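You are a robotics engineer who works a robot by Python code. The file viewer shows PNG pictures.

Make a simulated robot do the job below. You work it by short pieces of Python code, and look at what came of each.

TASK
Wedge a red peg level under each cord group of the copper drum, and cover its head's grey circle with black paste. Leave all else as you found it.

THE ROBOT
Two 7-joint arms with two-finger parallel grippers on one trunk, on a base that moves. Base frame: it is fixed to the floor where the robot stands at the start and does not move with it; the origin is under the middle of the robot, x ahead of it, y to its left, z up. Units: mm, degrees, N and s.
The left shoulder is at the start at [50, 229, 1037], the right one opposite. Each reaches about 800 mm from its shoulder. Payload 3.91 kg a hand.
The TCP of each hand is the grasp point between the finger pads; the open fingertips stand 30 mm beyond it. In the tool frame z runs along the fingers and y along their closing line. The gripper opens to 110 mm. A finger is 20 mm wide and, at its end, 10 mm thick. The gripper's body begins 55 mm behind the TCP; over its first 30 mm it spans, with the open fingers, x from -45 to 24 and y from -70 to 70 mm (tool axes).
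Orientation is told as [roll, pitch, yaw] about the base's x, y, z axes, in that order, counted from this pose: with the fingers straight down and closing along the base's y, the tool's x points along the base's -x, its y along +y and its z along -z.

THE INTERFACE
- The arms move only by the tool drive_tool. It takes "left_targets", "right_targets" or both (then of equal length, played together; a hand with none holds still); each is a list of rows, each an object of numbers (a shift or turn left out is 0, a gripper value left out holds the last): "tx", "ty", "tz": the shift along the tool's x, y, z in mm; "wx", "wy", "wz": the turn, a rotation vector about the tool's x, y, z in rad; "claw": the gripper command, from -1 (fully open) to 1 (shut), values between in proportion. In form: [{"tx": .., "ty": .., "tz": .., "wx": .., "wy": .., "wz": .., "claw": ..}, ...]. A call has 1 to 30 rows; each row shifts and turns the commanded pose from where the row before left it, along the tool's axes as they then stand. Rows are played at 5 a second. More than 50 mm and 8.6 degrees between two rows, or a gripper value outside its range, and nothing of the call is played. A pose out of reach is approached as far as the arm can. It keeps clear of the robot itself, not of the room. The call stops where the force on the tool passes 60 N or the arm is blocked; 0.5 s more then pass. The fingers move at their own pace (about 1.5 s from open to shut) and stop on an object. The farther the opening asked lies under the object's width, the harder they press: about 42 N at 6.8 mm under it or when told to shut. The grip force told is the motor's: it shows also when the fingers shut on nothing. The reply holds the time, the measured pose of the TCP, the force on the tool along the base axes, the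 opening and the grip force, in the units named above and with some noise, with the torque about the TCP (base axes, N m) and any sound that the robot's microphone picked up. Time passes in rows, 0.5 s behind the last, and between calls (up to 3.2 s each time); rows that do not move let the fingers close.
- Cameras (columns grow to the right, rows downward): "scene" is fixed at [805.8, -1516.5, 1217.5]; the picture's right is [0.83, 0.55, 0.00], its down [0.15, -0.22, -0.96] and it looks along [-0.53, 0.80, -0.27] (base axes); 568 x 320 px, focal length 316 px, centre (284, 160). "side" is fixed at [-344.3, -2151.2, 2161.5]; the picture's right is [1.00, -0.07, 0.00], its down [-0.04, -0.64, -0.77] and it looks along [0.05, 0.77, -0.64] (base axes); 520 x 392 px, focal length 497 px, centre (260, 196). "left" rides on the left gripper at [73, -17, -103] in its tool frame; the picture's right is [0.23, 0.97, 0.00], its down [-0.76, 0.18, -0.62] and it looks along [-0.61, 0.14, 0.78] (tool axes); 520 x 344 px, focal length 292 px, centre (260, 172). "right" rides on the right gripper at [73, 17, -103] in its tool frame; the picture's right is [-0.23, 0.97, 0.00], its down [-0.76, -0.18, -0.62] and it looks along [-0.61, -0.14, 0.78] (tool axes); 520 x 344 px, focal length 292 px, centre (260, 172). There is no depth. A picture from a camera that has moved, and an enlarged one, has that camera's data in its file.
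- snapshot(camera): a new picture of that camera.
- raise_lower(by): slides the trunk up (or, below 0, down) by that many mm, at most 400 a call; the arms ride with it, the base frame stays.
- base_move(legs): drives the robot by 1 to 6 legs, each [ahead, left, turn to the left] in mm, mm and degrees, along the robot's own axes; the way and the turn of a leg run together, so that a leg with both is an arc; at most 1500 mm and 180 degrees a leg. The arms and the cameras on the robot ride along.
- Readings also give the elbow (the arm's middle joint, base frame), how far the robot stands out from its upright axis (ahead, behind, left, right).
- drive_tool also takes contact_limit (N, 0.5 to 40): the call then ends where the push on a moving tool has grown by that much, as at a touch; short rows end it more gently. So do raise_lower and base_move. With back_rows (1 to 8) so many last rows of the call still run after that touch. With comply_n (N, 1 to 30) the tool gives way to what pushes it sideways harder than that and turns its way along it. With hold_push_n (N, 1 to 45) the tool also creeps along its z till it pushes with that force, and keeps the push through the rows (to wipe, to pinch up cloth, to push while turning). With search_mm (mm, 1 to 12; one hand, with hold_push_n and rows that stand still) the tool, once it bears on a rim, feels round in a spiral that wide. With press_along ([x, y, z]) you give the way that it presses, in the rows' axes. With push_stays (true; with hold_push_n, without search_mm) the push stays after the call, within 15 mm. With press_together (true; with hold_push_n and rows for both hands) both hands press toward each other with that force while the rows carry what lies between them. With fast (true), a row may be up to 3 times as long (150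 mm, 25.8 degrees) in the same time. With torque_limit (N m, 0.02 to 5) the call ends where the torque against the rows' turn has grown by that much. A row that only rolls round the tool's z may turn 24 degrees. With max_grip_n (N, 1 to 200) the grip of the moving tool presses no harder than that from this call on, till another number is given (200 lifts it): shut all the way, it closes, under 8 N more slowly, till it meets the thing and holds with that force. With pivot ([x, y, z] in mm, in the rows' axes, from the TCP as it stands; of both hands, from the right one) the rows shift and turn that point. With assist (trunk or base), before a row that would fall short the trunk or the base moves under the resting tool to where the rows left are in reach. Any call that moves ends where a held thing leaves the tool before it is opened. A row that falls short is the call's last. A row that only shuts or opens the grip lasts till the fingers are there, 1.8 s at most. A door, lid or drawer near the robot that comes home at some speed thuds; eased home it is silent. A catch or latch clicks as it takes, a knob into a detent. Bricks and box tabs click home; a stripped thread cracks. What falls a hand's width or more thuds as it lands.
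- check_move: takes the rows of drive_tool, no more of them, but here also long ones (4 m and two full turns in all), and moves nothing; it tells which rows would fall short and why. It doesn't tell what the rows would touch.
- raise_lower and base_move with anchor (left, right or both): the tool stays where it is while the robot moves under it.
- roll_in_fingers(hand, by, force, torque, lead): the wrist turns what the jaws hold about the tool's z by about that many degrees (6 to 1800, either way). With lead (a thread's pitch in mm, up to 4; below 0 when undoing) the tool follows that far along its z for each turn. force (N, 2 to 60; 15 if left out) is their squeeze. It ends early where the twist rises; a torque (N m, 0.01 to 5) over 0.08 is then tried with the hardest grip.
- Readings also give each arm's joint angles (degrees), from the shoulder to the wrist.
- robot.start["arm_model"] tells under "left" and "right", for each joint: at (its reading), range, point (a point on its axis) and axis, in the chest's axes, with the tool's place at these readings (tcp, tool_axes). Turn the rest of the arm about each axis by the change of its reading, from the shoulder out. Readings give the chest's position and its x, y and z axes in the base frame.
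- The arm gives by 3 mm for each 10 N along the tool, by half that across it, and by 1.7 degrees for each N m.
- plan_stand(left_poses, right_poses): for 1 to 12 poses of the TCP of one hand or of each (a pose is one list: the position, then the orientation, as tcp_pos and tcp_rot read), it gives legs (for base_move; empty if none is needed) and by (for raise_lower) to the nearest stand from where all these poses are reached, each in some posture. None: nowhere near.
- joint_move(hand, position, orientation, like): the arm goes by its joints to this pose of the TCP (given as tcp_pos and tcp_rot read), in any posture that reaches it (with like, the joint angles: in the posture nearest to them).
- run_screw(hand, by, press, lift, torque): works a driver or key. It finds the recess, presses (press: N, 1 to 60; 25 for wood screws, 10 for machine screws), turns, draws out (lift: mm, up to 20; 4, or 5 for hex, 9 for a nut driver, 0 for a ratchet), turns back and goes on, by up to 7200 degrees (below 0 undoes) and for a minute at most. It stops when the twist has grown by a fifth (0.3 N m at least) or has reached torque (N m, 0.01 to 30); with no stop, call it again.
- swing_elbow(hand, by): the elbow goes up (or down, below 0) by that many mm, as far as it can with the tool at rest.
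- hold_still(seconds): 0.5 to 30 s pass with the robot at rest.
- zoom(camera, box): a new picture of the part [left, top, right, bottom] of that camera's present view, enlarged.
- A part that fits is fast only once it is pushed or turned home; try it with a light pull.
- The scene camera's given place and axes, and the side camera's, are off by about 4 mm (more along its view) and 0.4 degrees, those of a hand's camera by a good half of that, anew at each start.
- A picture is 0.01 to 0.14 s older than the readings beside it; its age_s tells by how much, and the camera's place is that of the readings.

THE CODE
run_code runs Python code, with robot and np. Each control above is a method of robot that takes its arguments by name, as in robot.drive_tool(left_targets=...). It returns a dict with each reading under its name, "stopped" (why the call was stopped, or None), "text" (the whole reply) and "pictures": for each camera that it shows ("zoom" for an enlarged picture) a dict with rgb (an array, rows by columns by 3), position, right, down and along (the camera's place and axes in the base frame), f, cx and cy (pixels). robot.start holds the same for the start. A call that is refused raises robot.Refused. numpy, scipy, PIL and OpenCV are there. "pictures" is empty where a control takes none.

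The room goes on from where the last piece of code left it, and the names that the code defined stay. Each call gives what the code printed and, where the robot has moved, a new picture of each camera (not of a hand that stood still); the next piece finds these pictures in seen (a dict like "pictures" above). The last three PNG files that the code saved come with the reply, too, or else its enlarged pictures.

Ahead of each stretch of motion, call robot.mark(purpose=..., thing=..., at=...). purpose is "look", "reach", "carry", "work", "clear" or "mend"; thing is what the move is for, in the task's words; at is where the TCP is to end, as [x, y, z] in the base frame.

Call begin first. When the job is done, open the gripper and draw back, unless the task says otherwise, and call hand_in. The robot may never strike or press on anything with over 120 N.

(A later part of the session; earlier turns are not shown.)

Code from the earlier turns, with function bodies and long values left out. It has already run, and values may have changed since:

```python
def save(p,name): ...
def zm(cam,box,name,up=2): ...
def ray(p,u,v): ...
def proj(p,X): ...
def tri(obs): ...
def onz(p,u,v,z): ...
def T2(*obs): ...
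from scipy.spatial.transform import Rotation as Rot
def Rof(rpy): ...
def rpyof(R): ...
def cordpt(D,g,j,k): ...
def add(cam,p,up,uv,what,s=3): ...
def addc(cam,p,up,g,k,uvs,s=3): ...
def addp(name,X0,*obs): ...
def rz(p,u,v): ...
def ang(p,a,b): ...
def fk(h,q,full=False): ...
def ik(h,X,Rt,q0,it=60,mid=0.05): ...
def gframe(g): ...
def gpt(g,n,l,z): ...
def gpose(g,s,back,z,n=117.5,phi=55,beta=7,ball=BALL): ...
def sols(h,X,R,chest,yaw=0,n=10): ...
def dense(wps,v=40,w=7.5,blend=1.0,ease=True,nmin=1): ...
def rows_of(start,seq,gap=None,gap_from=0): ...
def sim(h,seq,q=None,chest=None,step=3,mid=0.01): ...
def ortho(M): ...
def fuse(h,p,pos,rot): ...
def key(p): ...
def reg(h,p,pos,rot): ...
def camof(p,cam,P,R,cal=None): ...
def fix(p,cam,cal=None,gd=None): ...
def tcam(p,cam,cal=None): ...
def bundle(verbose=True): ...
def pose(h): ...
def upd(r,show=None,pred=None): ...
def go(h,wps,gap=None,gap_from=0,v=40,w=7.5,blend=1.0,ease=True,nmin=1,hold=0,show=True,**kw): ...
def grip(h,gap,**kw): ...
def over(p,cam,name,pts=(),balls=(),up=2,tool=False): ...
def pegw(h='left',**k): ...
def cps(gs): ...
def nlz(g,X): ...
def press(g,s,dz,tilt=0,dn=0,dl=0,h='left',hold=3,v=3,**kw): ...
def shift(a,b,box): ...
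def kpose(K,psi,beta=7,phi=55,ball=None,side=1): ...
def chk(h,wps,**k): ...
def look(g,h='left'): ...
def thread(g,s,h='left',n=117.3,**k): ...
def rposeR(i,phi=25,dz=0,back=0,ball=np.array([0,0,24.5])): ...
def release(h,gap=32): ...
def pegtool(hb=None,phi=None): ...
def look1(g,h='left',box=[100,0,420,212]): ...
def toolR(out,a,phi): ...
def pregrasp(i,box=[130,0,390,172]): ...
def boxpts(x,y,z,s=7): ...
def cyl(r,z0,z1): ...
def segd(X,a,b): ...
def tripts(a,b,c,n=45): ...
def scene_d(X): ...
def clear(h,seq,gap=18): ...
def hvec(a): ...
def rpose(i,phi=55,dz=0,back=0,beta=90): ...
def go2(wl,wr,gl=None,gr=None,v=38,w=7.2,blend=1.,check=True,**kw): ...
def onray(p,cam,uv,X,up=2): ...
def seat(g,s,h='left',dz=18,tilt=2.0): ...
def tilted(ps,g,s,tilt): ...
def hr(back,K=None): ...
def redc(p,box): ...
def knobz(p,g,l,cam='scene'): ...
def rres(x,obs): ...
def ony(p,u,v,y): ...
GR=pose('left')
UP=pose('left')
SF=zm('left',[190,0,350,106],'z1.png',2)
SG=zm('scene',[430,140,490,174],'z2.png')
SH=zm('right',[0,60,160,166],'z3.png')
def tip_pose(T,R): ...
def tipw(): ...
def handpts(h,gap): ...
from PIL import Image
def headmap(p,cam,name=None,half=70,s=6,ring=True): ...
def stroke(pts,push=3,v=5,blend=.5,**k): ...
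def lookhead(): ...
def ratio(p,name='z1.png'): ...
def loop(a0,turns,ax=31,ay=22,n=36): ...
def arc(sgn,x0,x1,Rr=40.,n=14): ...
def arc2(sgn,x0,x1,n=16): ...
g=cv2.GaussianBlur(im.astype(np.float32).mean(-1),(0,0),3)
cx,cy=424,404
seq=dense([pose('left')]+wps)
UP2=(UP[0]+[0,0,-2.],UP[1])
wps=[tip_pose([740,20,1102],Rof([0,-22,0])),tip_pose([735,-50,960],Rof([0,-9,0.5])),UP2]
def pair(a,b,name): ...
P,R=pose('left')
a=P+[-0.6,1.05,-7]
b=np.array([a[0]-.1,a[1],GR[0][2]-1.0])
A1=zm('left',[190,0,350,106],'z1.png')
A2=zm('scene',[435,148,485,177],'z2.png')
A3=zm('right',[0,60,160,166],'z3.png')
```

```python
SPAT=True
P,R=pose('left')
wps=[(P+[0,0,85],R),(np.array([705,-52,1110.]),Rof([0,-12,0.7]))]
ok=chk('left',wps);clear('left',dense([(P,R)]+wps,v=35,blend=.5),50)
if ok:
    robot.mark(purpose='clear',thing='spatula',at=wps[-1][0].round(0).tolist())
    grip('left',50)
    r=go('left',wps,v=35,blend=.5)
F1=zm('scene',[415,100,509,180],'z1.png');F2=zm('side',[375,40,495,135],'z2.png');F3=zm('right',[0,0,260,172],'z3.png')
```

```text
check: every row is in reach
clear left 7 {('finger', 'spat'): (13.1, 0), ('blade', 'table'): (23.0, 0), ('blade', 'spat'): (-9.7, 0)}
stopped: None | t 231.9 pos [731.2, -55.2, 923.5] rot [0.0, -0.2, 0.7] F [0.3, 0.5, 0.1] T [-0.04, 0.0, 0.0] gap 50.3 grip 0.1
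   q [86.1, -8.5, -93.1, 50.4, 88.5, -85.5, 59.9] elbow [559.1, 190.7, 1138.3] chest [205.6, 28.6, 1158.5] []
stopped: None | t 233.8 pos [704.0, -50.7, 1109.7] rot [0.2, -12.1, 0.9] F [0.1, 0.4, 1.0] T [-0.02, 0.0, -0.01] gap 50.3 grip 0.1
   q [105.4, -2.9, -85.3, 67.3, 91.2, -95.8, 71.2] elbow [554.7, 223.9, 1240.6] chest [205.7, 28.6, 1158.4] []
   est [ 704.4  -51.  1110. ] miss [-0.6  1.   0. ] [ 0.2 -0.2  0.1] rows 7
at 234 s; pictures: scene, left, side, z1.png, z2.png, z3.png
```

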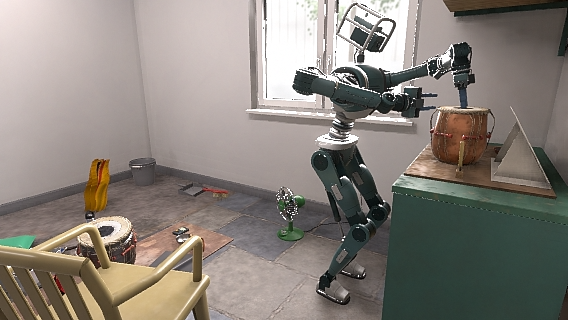

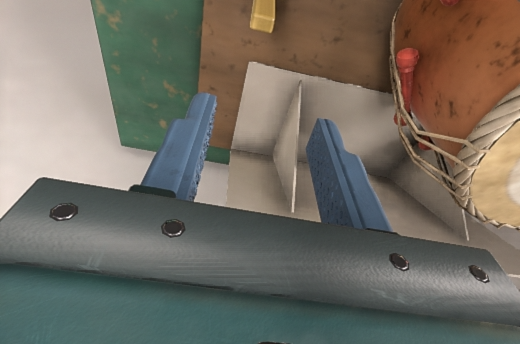

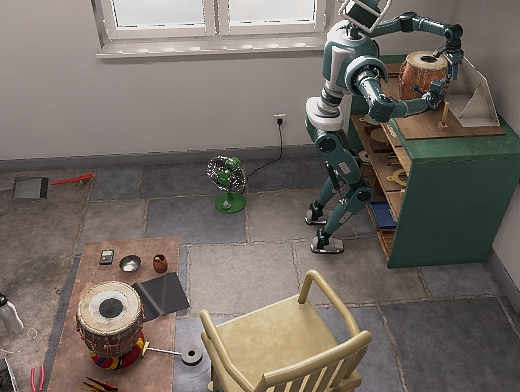

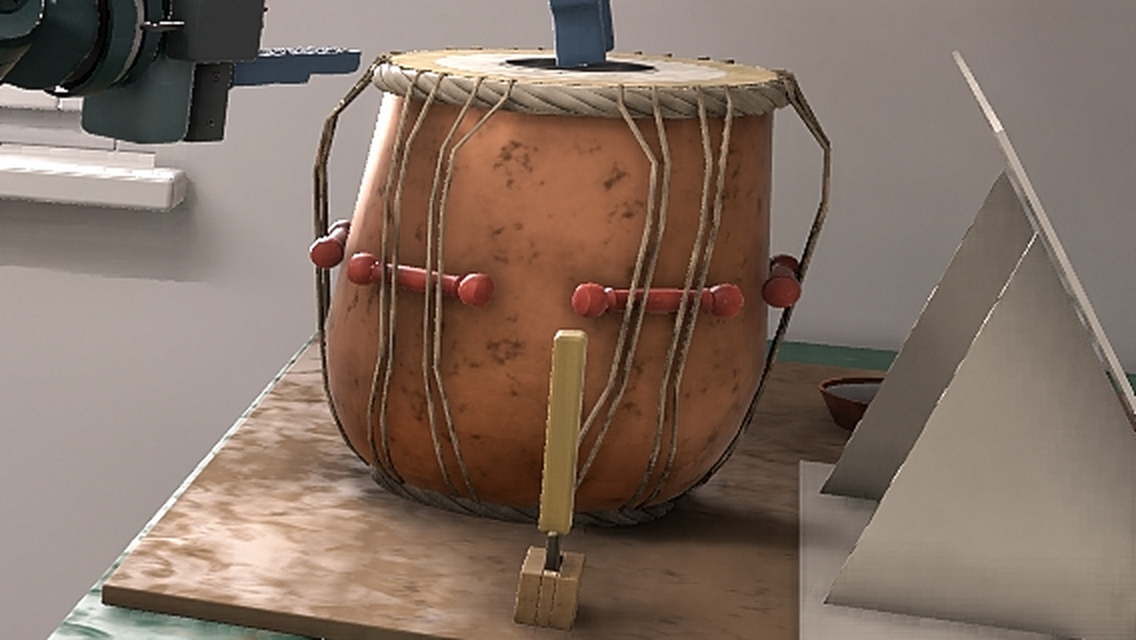

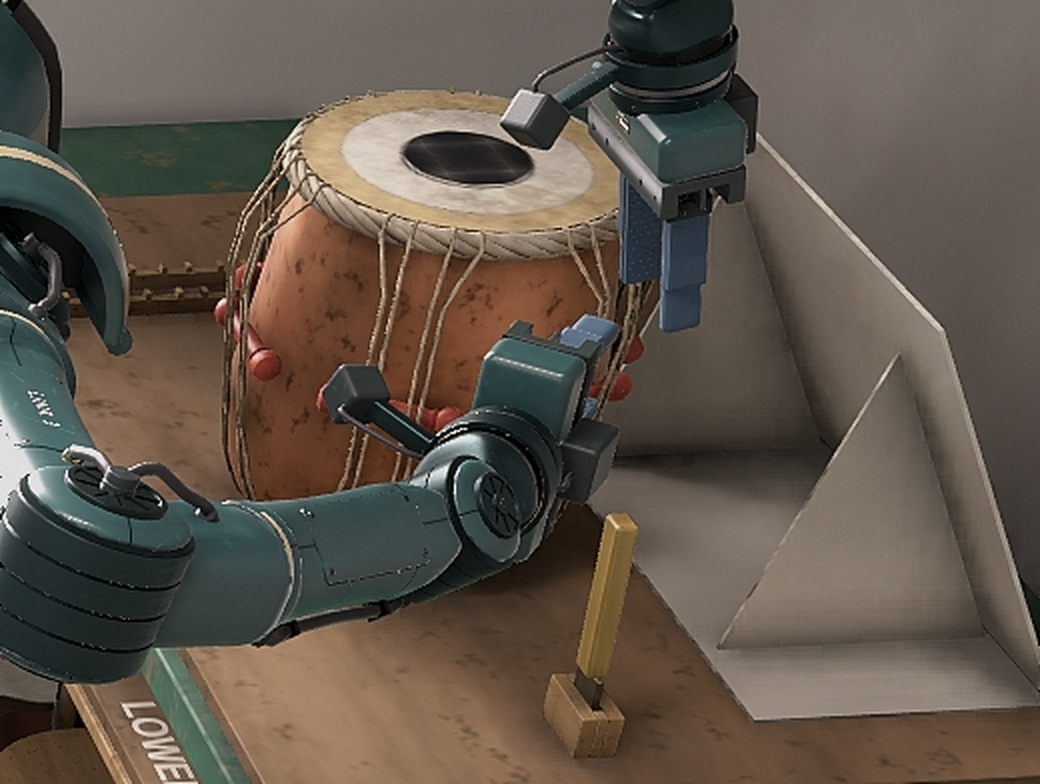

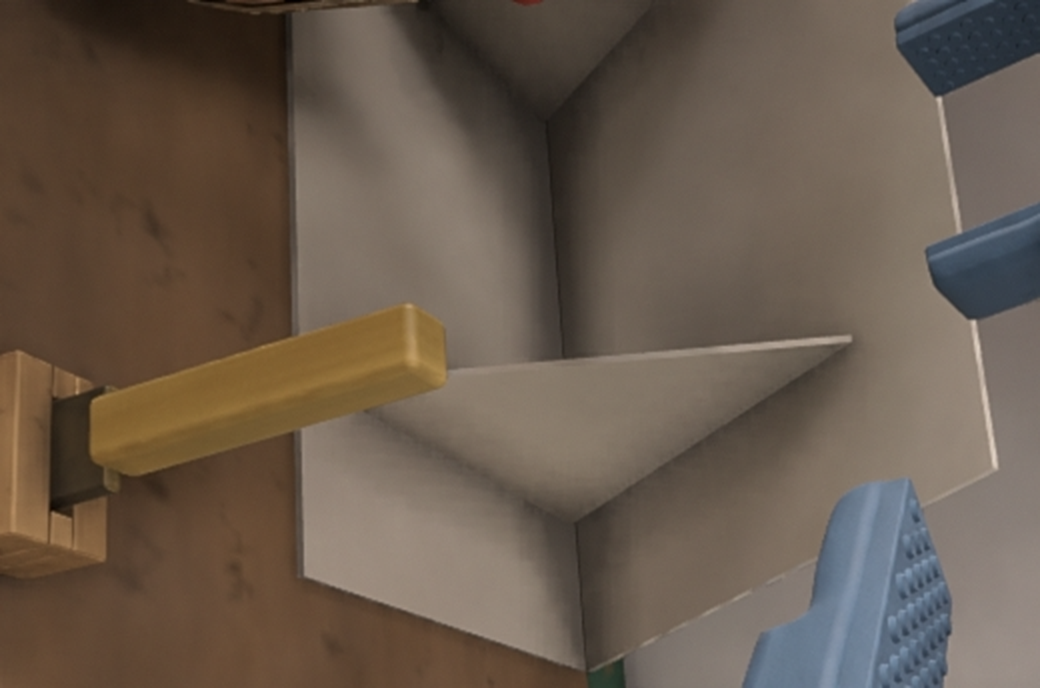

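```python
p=zm('scene',[415,110,509,163],'z1.png')
balls=[]
for a in(180,-120,-60,0,60,120):
    n=np.array([np.cos(np.radians(a)),np.sin(np.radians(a)),0]);t=np.array([-n[1],n[0],0])
    for s in(-1,1): balls.append(np.array([688.8,203.7,934.5])+n*133+s*41*t)
over(p,'scene','z1.png',balls=balls[:8])
p=zm('side',[385,45,465,105],'z2.png');over(p,'side','z2.png',balls=balls)
p=zm('left',[340,20,520,200],'z3.png')
```

```text
at 234 s; pictures: z1.png, z2.png, z3.png
```

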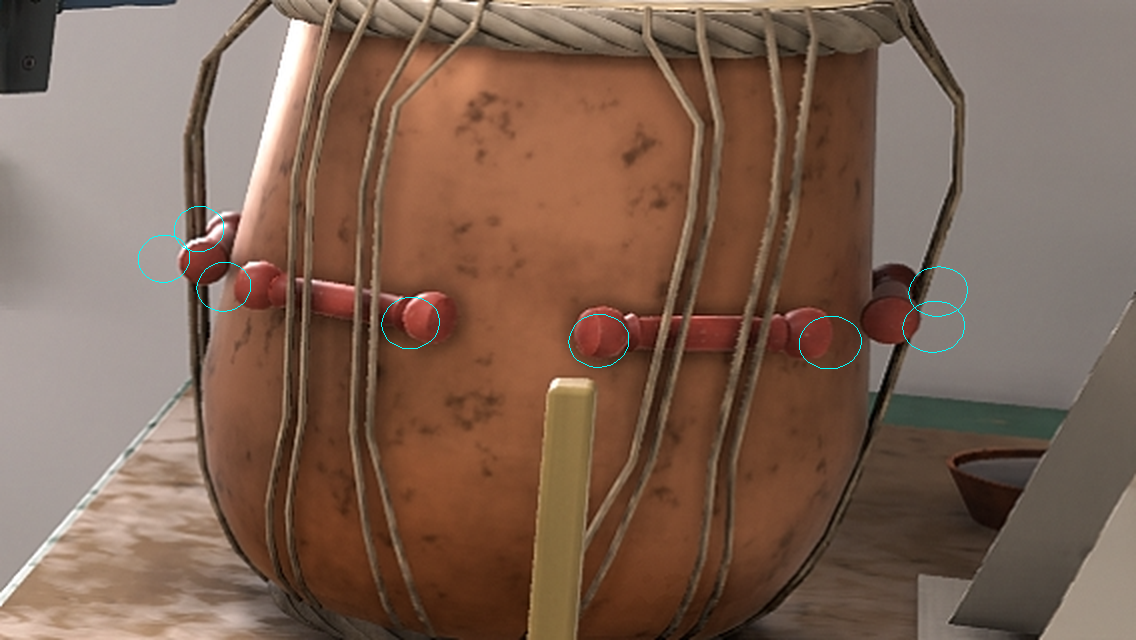

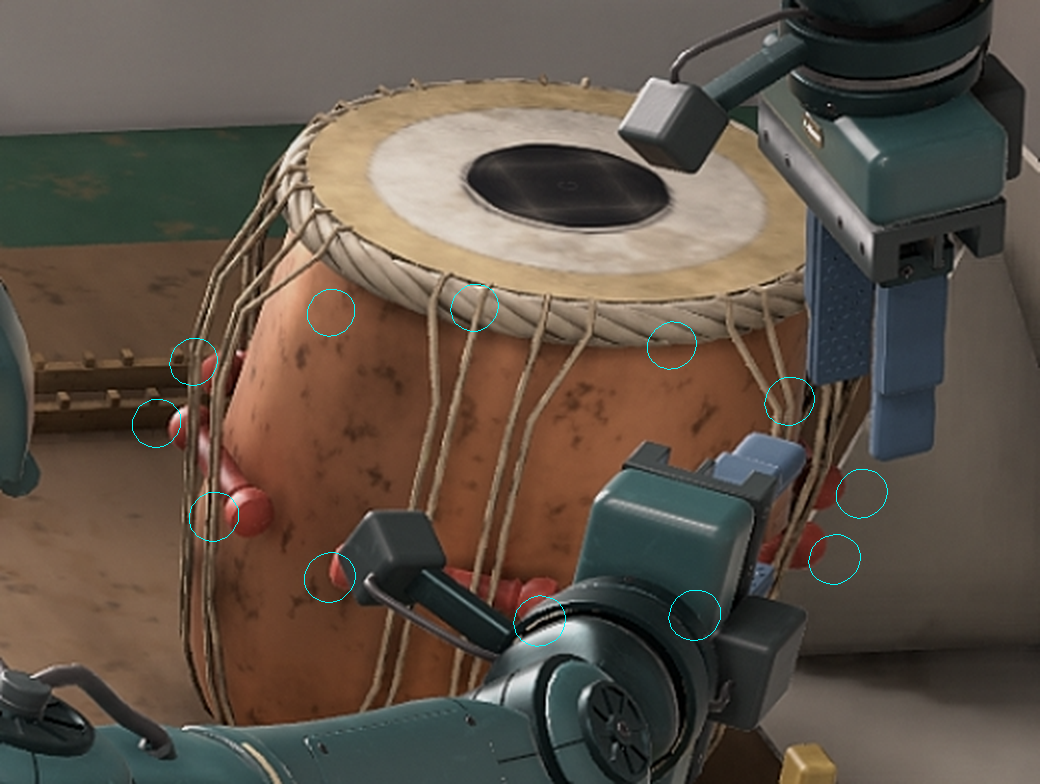

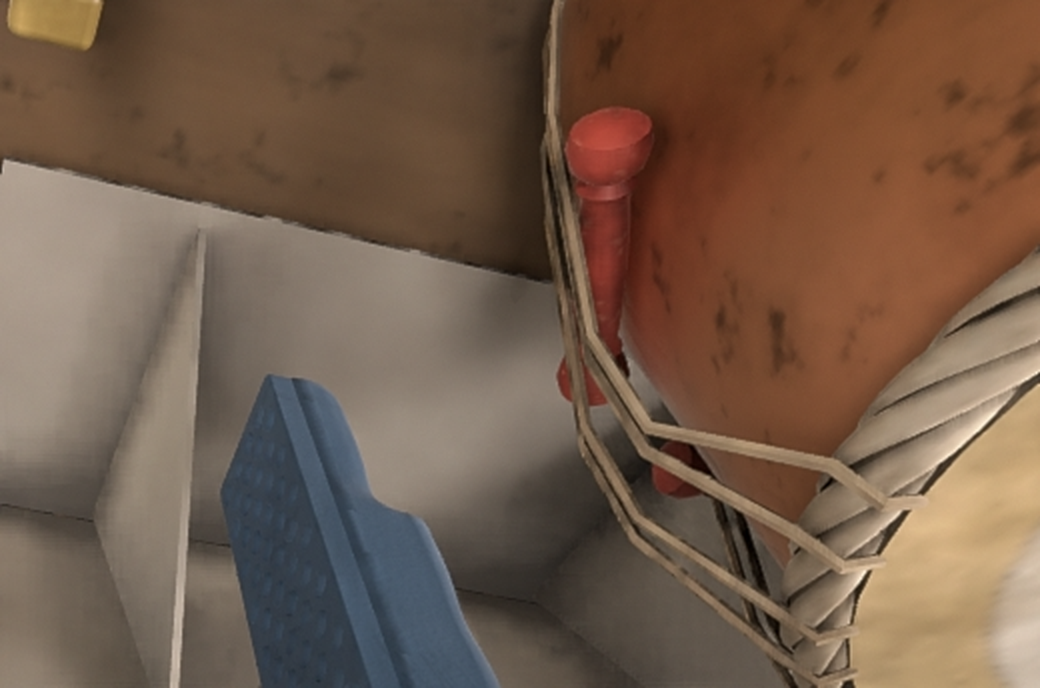

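```python
p=zm('scene',[415,110,509,163],'z1.png')
try:
    for g_ in(180,-120,-60,0):
        print(g_,[knobz(p,g_,l) for l in(-41,41)])
    balls=[gpt(g_,118.4,l,934.5) for g_ in(180,-120,-60,0,120) for l in(-41,41)]
    over(p,'scene','z1.png',balls=balls[:8])
    p=zm('side',[385,45,465,105],'z2.png');over(p,'side','z2.png',balls=balls)
except Exception as e: print(repr(e))
```

```text
180 [931.6, 935.7]
-120 [934.3, 936.2]
-60 [935.4, 935.4]
0 [936.1, 929.8]
at 234 s; pictures: z1.png, z2.png
```

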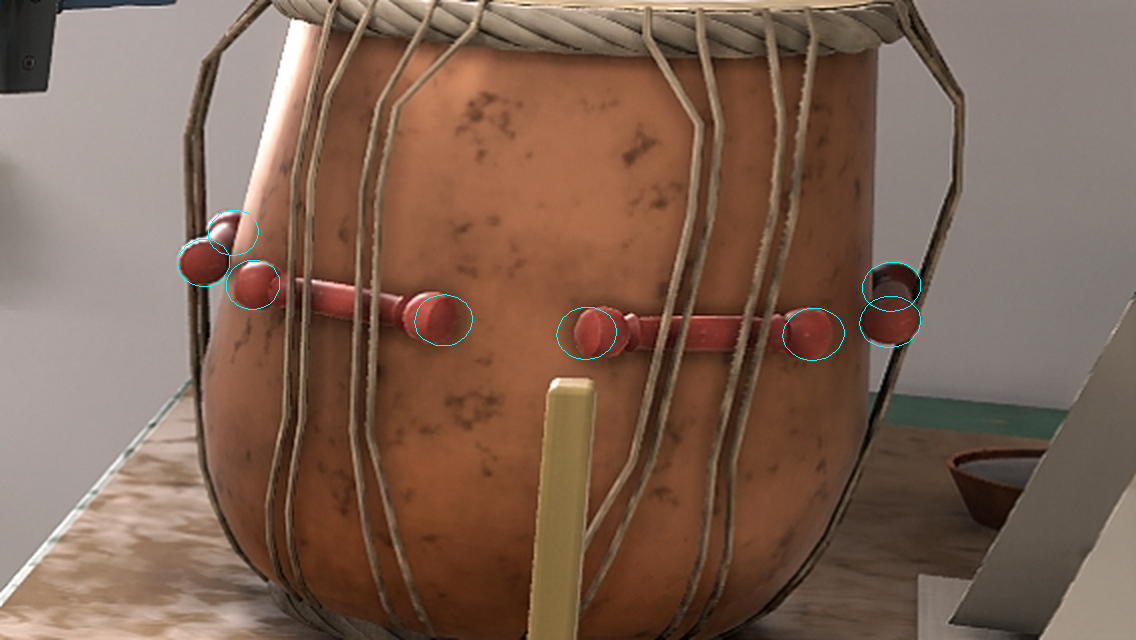

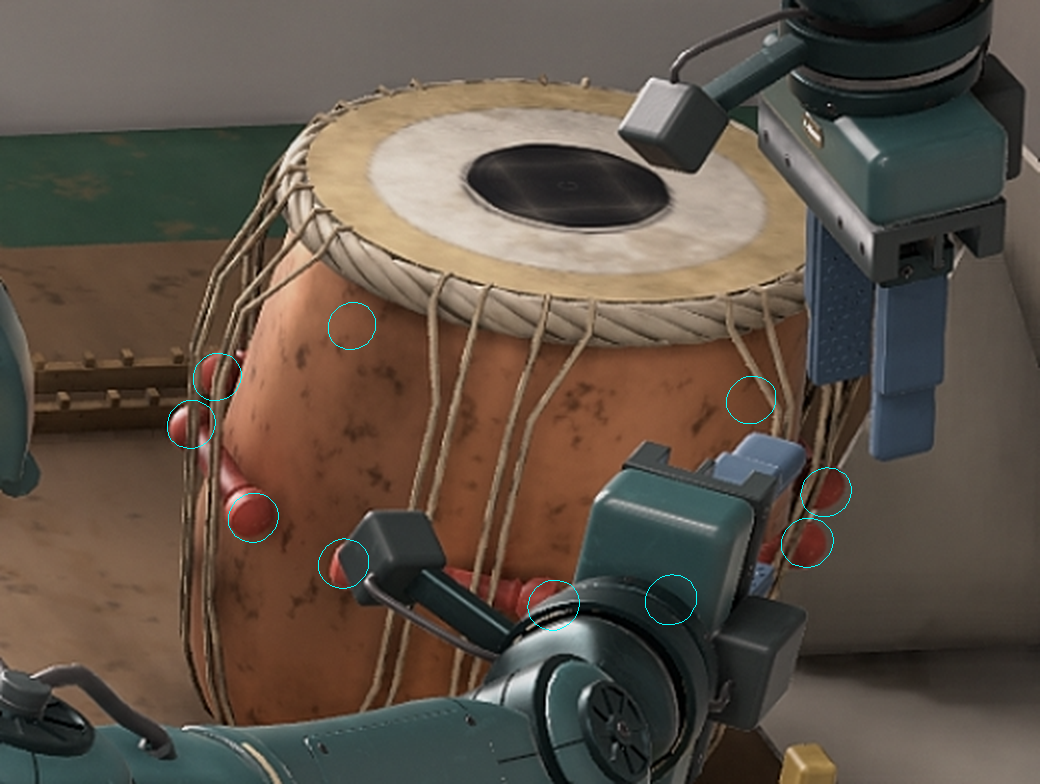

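Request:
hand_in()

```text
Handed in.
```

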